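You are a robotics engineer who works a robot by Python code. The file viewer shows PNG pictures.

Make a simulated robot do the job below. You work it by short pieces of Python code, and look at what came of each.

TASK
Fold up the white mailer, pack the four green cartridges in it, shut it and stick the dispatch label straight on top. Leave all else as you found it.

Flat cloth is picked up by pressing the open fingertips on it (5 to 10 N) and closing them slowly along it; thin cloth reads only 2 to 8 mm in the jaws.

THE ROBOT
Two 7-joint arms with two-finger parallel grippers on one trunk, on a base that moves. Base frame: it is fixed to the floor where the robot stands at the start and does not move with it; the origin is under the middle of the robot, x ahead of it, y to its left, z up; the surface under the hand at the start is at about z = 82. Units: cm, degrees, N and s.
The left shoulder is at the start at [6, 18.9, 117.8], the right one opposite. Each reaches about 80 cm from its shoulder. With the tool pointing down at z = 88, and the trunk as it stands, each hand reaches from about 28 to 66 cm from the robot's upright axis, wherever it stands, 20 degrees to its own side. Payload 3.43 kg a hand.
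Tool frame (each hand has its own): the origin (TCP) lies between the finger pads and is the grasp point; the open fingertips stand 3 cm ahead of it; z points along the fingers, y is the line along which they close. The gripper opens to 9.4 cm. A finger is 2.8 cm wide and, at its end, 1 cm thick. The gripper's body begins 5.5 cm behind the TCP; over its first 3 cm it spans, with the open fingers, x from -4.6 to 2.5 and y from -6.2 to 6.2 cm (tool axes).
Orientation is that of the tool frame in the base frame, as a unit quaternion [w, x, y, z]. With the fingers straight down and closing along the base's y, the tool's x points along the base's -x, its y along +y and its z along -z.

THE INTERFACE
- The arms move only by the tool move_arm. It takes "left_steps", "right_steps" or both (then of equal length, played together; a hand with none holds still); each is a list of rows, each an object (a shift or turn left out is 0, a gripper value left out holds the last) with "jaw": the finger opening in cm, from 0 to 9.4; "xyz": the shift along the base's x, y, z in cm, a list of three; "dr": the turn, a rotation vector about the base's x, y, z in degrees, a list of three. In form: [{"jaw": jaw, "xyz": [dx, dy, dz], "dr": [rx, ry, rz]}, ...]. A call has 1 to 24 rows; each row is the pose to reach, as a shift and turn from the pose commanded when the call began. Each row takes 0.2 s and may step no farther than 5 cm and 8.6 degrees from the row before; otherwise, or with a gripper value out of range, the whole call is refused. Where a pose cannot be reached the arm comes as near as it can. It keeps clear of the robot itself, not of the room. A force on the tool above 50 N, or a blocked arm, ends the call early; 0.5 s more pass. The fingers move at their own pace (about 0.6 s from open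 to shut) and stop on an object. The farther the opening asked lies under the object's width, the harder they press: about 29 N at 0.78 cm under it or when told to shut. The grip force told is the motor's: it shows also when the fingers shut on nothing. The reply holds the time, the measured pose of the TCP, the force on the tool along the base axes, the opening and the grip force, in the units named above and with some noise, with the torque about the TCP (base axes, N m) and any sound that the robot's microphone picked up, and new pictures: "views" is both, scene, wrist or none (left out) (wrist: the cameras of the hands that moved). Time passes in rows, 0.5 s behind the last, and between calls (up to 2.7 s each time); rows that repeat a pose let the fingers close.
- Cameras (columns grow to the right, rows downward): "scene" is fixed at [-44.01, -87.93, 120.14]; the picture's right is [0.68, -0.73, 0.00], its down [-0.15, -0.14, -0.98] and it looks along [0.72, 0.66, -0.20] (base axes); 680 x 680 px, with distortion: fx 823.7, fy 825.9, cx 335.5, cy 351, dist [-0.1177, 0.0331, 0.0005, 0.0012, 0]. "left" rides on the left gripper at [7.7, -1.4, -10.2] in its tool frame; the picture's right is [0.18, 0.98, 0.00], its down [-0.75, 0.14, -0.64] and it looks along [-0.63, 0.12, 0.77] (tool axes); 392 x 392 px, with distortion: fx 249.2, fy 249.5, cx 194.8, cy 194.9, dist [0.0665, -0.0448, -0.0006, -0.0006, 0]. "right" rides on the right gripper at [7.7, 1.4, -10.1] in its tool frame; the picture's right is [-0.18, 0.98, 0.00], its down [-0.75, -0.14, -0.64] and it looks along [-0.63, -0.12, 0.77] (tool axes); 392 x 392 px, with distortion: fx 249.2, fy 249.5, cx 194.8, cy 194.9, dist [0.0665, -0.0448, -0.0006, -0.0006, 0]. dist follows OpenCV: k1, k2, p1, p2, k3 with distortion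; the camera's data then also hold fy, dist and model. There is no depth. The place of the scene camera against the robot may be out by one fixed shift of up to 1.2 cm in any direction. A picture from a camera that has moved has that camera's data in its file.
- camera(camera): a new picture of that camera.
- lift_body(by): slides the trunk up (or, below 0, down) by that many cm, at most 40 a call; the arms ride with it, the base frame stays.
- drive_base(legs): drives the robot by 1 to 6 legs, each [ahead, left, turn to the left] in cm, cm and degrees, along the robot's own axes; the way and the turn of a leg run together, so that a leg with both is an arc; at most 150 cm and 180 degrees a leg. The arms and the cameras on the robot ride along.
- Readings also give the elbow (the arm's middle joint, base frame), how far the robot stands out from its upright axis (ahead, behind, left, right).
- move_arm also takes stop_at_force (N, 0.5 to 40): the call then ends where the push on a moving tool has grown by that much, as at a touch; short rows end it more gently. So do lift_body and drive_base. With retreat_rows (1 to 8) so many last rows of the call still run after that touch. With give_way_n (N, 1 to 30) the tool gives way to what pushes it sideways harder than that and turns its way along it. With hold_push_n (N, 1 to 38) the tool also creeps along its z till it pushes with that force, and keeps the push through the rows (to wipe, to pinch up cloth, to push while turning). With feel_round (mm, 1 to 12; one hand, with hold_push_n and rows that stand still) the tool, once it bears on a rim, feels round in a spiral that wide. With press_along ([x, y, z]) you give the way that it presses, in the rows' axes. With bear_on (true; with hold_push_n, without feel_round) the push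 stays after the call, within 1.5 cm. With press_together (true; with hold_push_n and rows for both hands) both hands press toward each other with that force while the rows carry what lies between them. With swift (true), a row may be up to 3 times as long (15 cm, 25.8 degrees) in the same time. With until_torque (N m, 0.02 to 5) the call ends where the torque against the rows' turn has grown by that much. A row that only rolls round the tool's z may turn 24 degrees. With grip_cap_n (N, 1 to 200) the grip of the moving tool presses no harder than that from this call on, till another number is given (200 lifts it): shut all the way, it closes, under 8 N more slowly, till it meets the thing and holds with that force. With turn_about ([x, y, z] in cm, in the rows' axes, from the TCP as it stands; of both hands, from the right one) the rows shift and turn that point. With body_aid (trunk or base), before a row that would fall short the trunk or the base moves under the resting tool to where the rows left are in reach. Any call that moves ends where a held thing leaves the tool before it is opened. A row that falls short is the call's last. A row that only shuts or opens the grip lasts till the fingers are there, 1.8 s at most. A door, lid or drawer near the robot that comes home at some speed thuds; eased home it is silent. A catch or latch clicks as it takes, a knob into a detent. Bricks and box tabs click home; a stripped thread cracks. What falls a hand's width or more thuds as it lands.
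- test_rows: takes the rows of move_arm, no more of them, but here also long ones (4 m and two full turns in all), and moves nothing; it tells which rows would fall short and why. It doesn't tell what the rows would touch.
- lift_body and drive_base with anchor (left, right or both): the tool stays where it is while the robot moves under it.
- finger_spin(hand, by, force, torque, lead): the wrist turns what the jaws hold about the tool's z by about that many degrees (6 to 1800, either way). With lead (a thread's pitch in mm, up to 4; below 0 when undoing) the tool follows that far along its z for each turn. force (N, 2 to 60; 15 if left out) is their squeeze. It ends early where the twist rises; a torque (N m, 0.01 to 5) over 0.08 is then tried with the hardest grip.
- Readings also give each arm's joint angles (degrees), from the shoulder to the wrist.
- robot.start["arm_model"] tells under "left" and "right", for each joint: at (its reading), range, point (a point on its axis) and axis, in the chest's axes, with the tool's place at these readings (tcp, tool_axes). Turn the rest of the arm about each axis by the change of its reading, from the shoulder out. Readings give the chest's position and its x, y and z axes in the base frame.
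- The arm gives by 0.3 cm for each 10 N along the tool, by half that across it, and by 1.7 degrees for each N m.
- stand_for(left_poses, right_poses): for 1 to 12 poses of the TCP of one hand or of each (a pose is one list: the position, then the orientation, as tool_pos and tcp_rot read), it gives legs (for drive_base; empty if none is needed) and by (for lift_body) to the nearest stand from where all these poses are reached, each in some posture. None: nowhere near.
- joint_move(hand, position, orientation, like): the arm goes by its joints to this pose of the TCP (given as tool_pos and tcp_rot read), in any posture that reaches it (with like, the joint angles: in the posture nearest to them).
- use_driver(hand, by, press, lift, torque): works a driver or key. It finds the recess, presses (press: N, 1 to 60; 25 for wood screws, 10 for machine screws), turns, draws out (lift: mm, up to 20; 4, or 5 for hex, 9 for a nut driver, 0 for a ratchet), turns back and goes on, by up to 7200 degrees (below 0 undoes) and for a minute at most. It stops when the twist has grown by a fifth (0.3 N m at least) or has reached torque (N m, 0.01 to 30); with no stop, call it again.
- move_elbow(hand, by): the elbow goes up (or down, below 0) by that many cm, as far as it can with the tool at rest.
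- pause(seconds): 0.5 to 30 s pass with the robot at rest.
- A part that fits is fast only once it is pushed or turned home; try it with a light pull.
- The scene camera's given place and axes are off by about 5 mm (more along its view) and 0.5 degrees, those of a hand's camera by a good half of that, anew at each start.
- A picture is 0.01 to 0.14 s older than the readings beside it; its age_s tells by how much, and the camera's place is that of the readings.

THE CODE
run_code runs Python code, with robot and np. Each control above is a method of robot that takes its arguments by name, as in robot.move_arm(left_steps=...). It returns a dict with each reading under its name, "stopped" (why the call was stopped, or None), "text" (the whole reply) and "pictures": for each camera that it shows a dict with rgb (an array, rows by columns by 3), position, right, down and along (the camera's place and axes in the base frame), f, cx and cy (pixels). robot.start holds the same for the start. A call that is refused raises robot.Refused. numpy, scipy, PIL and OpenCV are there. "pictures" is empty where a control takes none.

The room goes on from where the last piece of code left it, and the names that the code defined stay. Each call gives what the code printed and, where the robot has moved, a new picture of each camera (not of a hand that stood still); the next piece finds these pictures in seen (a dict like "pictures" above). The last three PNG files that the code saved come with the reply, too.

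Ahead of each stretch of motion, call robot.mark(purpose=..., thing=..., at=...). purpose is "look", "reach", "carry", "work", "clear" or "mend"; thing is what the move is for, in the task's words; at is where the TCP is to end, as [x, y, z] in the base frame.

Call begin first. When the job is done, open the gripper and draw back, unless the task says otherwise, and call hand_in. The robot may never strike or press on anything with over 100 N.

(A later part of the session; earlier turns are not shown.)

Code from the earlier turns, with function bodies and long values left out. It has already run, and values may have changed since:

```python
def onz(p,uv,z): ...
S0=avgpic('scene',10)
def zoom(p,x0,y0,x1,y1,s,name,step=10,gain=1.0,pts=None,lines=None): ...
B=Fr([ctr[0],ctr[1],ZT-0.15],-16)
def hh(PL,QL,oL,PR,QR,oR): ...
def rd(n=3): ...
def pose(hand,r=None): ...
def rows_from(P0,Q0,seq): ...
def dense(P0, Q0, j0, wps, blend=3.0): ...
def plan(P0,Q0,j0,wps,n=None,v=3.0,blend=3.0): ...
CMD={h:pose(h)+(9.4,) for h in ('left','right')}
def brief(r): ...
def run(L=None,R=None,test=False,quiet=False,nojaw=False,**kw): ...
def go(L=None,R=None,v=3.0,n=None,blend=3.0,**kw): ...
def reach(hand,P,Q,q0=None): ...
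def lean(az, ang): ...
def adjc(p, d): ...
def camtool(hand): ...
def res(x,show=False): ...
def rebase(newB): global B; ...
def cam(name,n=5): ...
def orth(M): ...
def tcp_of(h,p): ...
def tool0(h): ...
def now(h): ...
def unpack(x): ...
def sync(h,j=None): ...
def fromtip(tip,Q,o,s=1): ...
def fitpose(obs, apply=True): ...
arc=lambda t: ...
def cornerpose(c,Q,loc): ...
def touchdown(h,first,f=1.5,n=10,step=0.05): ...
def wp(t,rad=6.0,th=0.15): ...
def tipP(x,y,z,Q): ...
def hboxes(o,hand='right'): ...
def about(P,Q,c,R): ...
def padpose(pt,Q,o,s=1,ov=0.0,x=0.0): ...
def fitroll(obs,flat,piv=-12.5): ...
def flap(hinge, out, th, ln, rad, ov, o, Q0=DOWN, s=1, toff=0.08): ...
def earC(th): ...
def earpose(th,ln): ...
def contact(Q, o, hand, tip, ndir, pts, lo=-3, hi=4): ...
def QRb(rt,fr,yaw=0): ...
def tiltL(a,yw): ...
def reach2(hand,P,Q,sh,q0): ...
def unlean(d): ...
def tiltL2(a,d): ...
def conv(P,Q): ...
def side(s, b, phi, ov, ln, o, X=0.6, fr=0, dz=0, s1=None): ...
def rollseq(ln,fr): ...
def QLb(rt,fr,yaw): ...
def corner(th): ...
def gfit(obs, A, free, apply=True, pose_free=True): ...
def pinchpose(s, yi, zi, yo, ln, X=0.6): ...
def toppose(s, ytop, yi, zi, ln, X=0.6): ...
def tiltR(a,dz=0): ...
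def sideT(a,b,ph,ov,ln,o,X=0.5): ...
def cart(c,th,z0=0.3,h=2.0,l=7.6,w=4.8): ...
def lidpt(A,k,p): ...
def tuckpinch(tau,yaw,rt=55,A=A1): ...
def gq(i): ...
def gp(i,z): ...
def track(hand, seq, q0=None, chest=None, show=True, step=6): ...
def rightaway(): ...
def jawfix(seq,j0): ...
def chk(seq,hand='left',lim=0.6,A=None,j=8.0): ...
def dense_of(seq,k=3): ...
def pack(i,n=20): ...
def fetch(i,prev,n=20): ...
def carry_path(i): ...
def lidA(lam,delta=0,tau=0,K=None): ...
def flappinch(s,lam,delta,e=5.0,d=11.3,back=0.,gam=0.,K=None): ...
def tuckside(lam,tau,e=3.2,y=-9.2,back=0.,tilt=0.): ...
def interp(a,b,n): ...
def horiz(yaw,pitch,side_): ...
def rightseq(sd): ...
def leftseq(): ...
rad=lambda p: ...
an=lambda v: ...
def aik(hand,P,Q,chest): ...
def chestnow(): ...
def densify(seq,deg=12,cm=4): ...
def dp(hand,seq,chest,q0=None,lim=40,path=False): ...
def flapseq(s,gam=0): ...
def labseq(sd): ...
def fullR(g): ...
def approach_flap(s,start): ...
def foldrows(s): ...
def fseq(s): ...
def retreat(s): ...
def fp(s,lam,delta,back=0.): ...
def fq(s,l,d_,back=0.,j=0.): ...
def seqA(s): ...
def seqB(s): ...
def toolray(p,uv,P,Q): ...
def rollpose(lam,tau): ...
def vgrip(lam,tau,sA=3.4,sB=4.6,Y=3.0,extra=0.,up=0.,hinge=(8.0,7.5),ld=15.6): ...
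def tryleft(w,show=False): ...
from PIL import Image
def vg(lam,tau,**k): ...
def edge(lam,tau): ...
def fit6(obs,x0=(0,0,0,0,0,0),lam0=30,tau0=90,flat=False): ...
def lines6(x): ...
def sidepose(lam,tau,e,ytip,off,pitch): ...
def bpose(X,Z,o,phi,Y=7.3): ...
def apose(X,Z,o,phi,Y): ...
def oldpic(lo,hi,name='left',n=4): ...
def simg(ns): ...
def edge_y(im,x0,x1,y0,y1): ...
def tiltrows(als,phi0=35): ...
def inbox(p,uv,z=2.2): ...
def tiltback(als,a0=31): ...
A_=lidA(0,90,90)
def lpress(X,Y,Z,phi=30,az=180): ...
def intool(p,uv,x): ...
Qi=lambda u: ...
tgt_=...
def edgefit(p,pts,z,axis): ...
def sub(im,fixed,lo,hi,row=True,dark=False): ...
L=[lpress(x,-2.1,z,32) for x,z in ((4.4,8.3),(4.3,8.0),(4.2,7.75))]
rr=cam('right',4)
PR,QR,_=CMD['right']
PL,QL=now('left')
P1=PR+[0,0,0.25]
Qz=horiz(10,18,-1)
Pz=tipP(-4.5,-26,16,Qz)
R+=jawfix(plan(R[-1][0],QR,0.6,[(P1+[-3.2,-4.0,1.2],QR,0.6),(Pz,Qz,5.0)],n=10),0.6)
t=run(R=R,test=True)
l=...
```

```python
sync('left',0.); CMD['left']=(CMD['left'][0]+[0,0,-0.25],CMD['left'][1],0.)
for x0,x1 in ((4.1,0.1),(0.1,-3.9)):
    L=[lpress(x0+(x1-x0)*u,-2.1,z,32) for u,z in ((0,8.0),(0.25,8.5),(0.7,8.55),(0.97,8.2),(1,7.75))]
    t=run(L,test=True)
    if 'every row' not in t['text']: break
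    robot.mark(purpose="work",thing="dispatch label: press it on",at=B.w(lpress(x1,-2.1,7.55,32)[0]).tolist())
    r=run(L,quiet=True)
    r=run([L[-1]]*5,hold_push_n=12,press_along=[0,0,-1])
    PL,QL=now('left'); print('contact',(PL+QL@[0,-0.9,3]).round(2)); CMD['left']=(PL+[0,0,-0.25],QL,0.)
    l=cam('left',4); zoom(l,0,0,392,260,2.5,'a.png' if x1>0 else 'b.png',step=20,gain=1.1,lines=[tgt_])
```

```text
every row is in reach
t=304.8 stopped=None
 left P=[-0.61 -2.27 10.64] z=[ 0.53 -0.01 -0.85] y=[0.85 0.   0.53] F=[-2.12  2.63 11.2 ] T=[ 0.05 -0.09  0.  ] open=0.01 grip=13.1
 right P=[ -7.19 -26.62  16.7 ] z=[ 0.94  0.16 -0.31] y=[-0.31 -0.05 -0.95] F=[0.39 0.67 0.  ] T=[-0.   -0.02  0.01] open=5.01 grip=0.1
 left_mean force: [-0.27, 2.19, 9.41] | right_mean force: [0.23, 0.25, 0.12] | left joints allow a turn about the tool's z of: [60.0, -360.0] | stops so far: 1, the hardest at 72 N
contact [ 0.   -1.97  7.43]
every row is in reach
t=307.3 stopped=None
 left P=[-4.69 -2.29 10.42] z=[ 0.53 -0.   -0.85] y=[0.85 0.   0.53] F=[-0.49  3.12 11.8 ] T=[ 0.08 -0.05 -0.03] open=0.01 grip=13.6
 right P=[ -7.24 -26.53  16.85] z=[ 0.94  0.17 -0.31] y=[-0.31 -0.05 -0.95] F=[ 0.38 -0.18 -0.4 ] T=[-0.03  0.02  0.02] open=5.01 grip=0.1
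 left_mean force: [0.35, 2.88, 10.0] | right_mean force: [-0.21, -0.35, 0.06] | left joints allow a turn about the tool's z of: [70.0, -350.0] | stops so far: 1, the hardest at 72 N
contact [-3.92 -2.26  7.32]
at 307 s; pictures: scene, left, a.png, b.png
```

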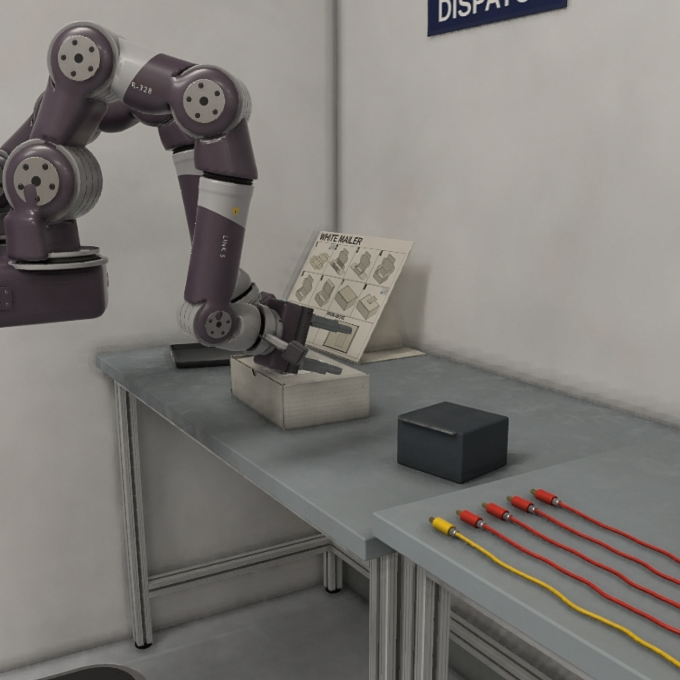

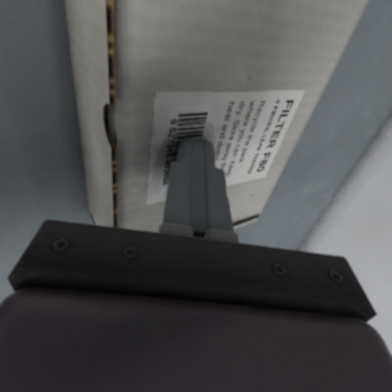

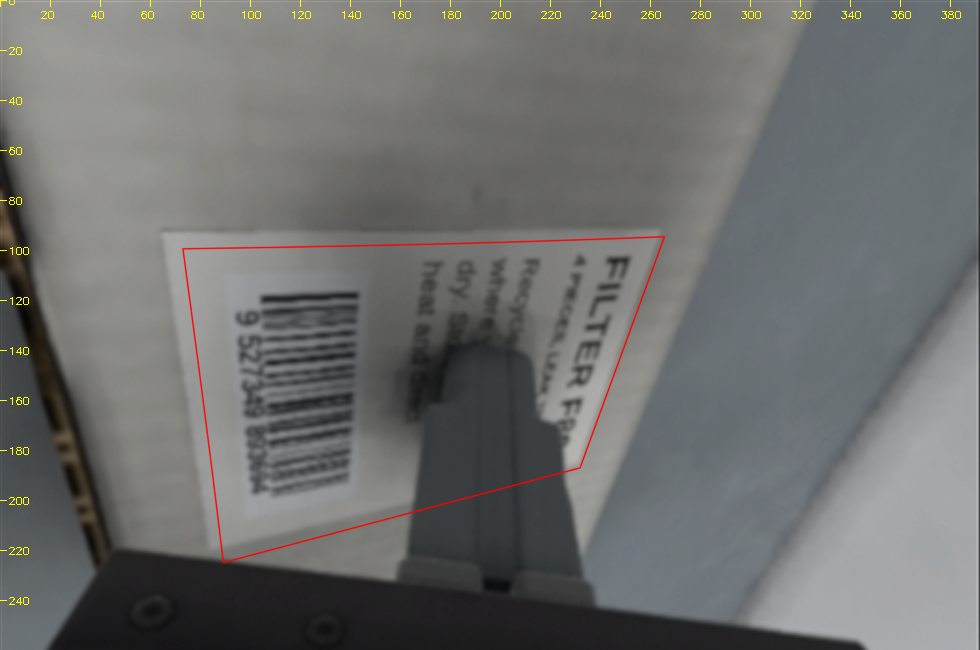

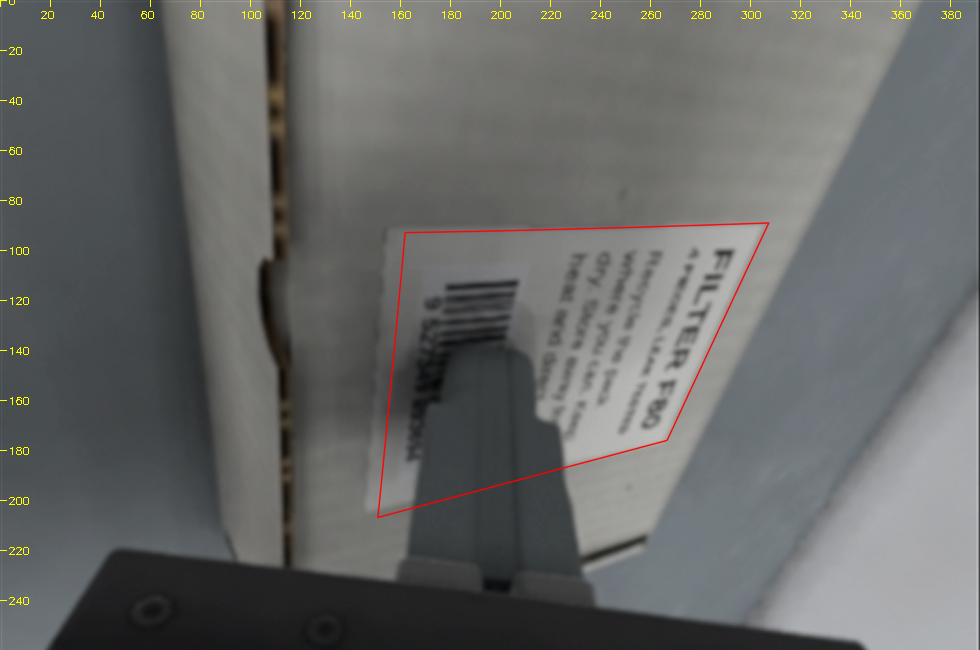

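```python
PL,QL,_=CMD['left']
Pe,Qe,_=bpose(-10,7,19,8.5,36,0) if False else bpose(-10,19,8.5,36,4.0)
L=jawfix(plan(PL,QL,0.,[(PL+[-0.3,0.2,3.0],QL,0.),(Pe,Qe,8.5)],n=9),0.)
print([(p.round(1).tolist(),round(float(j),1)) for p,q,j in L]); chk(dense_of(L[1:]),'left',0.5,A_)
t=run(L,test=True)
if 'every row' in t['text']:
    robot.mark(purpose="clear",thing="white mailer with its dispatch label",at=B.w(Pe).tolist())
    r=run(L)
    s=cam('scene',5); l=cam('left',5)
    zoom(l,0,0,392,260,2.6,'a.png',step=20,gain=1.1)
    zoom(s,160,300,520,500,2.8,'b.png',step=20,gain=1.15)
```

```text
[([-4.8, -2.2, 10.8], 0.0), ([-5.1, -1.9, 12.5], 0.0), ([-5.5, -1.1, 14.6], 1.2), ([-6.1, -0.1, 16.6], 2.8), ([-6.7, 1.1, 18.7], 4.3), ([-7.3, 2.2, 20.7], 5.9), ([-7.9, 3.2, 22.4], 7.3), ([-8.2, 3.8, 23.5], 8.5), ([-8.3, 4.0, 23.9], 8.5)]
every row is in reach
t=309.4 stopped=None
 left P=[-8.14  3.8  23.72] z=[ 0.58  0.   -0.82] y=[0.82 0.   0.58] F=[-0.47 -0.17 -0.1 ] T=[-0.    0.03 -0.03] open=8.50 grip=0.0
 right P=[ -7.12 -26.72  16.69] z=[ 0.93  0.16 -0.31] y=[-0.31 -0.05 -0.95] F=[-0.56 -0.2  -0.3 ] T=[-0.03 -0.    0.02] open=5.01 grip=0.0
 left joints allow a turn about the tool's z of: [60.0, -340.0] | stops so far: 1, the hardest at 72 N
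at 309 s; pictures: scene, left, a.png, b.png
```

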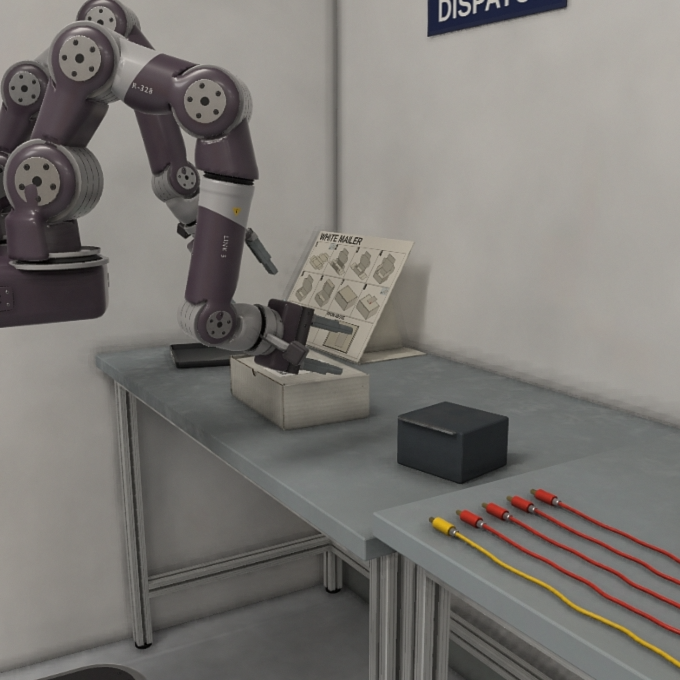

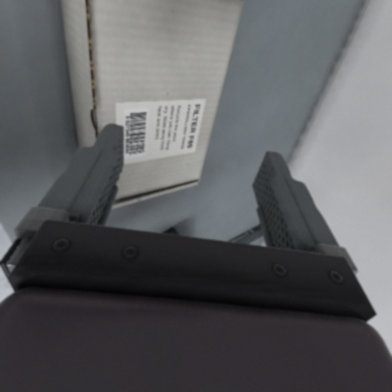

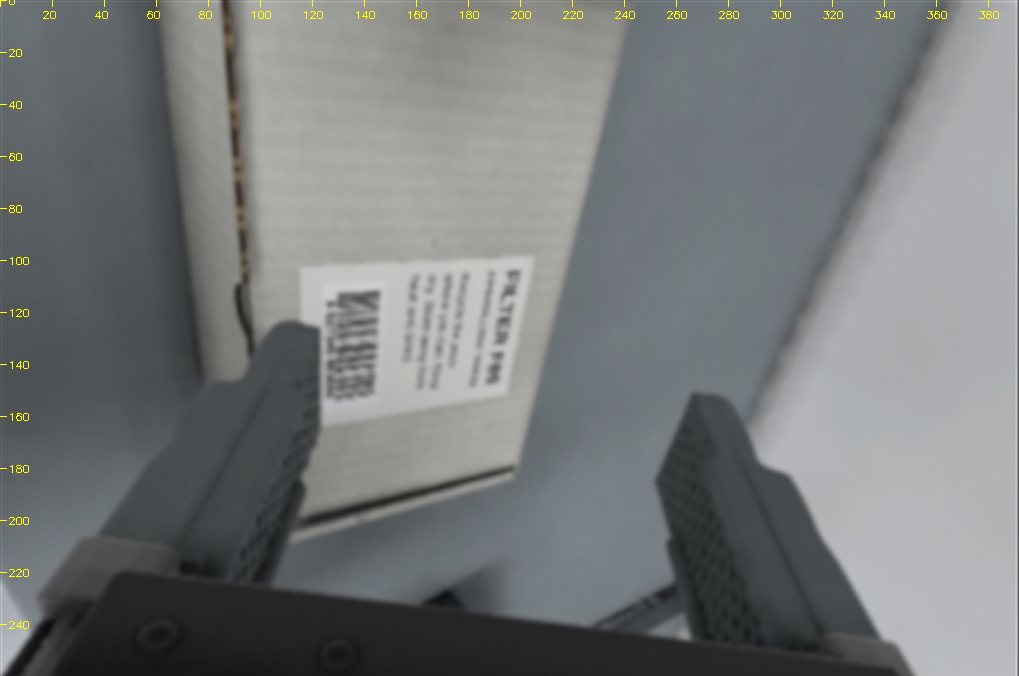

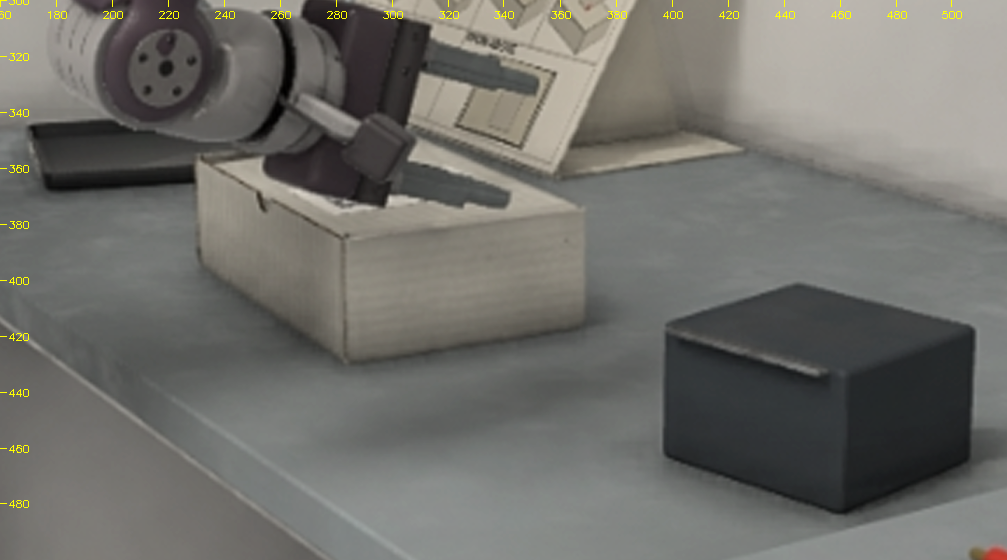

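```python
s0,l0=s,l
robot.pause(seconds=6)
s=cam('scene',5); l=cam('left',5)
print('change in box region',np.abs(s['rgb'][350:432,228:372].astype(float)-s0['rgb'][350:432,228:372]).mean())
C_=np.array([onz(l,uv,z)[0] for uv,z in (((115.5,102.5),7.4),((205,98.3),7.55),((194.5,151),7.55))]); print(C_.round(2))
print('long edge',np.degrees(np.arctan2(*(C_[1]-C_[0])[[1,0]])).round(1),'far edge',np.degrees(np.arctan2(*(C_[1]-C_[2])[[0,1]])).round(1))
H_=np.array([onz(l,uv,7.5)[0] for uv in ((241,0),(198.5,178))]); print('hinge',H_.round(2),np.degrees(np.arctan2(*(H_[0]-H_[1])[[0,1]])).round(1))
Image.fromarray(np.hstack([np.asarray(S0['rgb'])[220:680,90:680],np.asarray(s['rgb'])[220:680,90:680]]).astype(np.uint8)).save('a.png')
zoom(s,220,340,380,440,6,'b.png',gain=1.2)
zoom(l,80,80,230,215,6,'c.png',gain=1.1)
```

```text
change in box region 0.521680216802168
[[-5.94  1.76  7.4 ]
 [ 5.36  1.77  7.55]
 [ 5.47 -5.75  7.55]]
long edge 0.1 far edge -0.8
hinge [[  7.44  11.59   7.5 ]
 [  7.57 -11.22   7.5 ]] -0.3
at 315 s; pictures: scene, a.png, b.png, c.png
```

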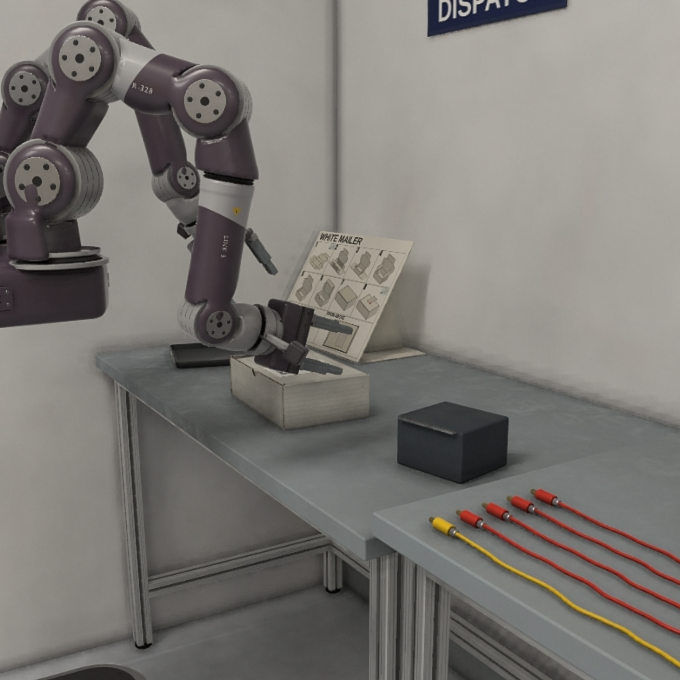

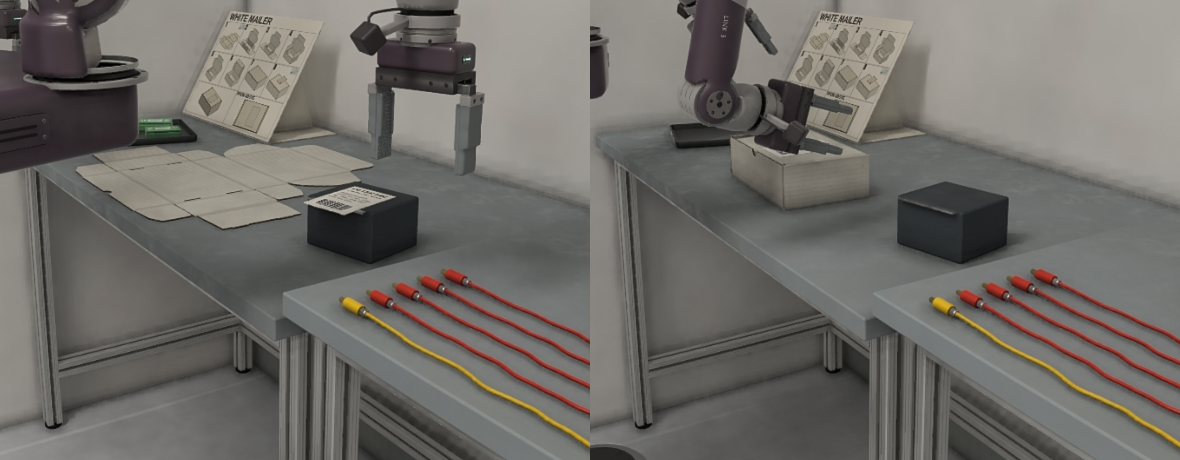

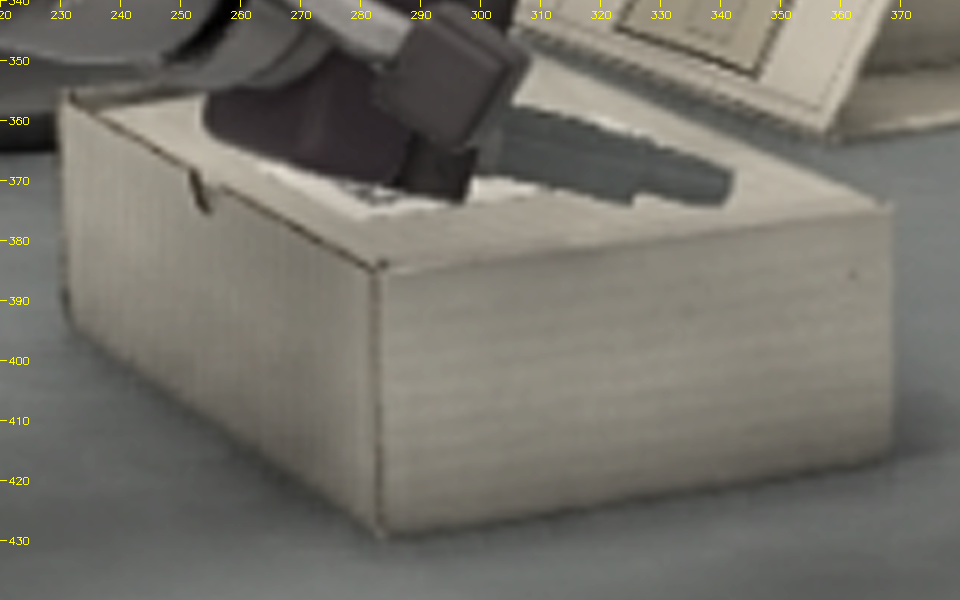

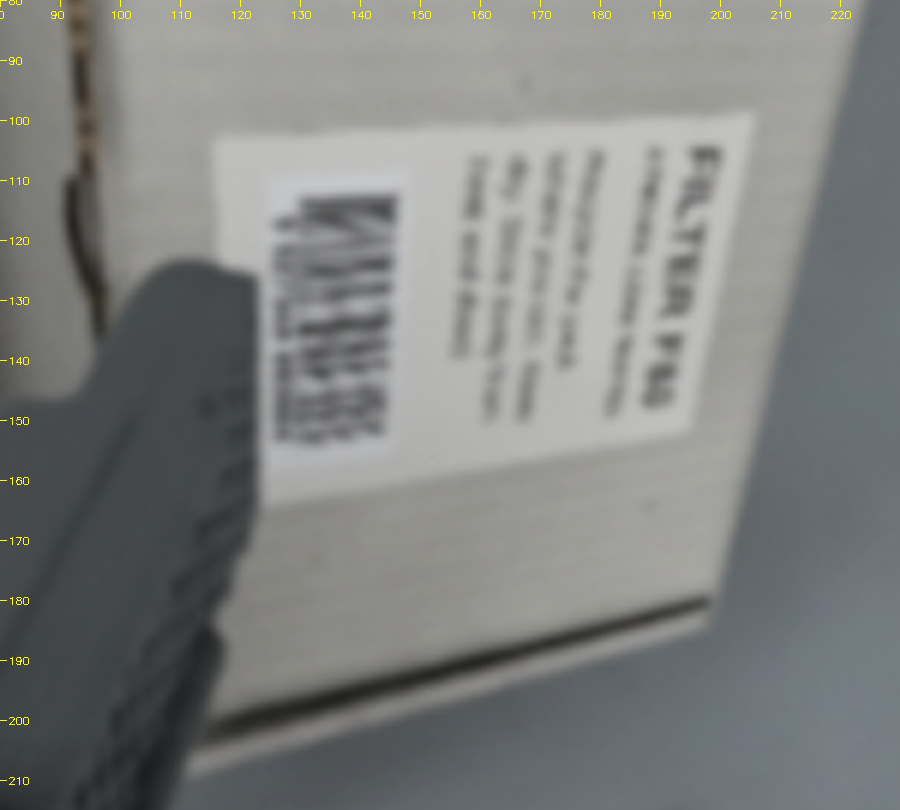

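Request:
hand_in()

```text
Handed in.
```

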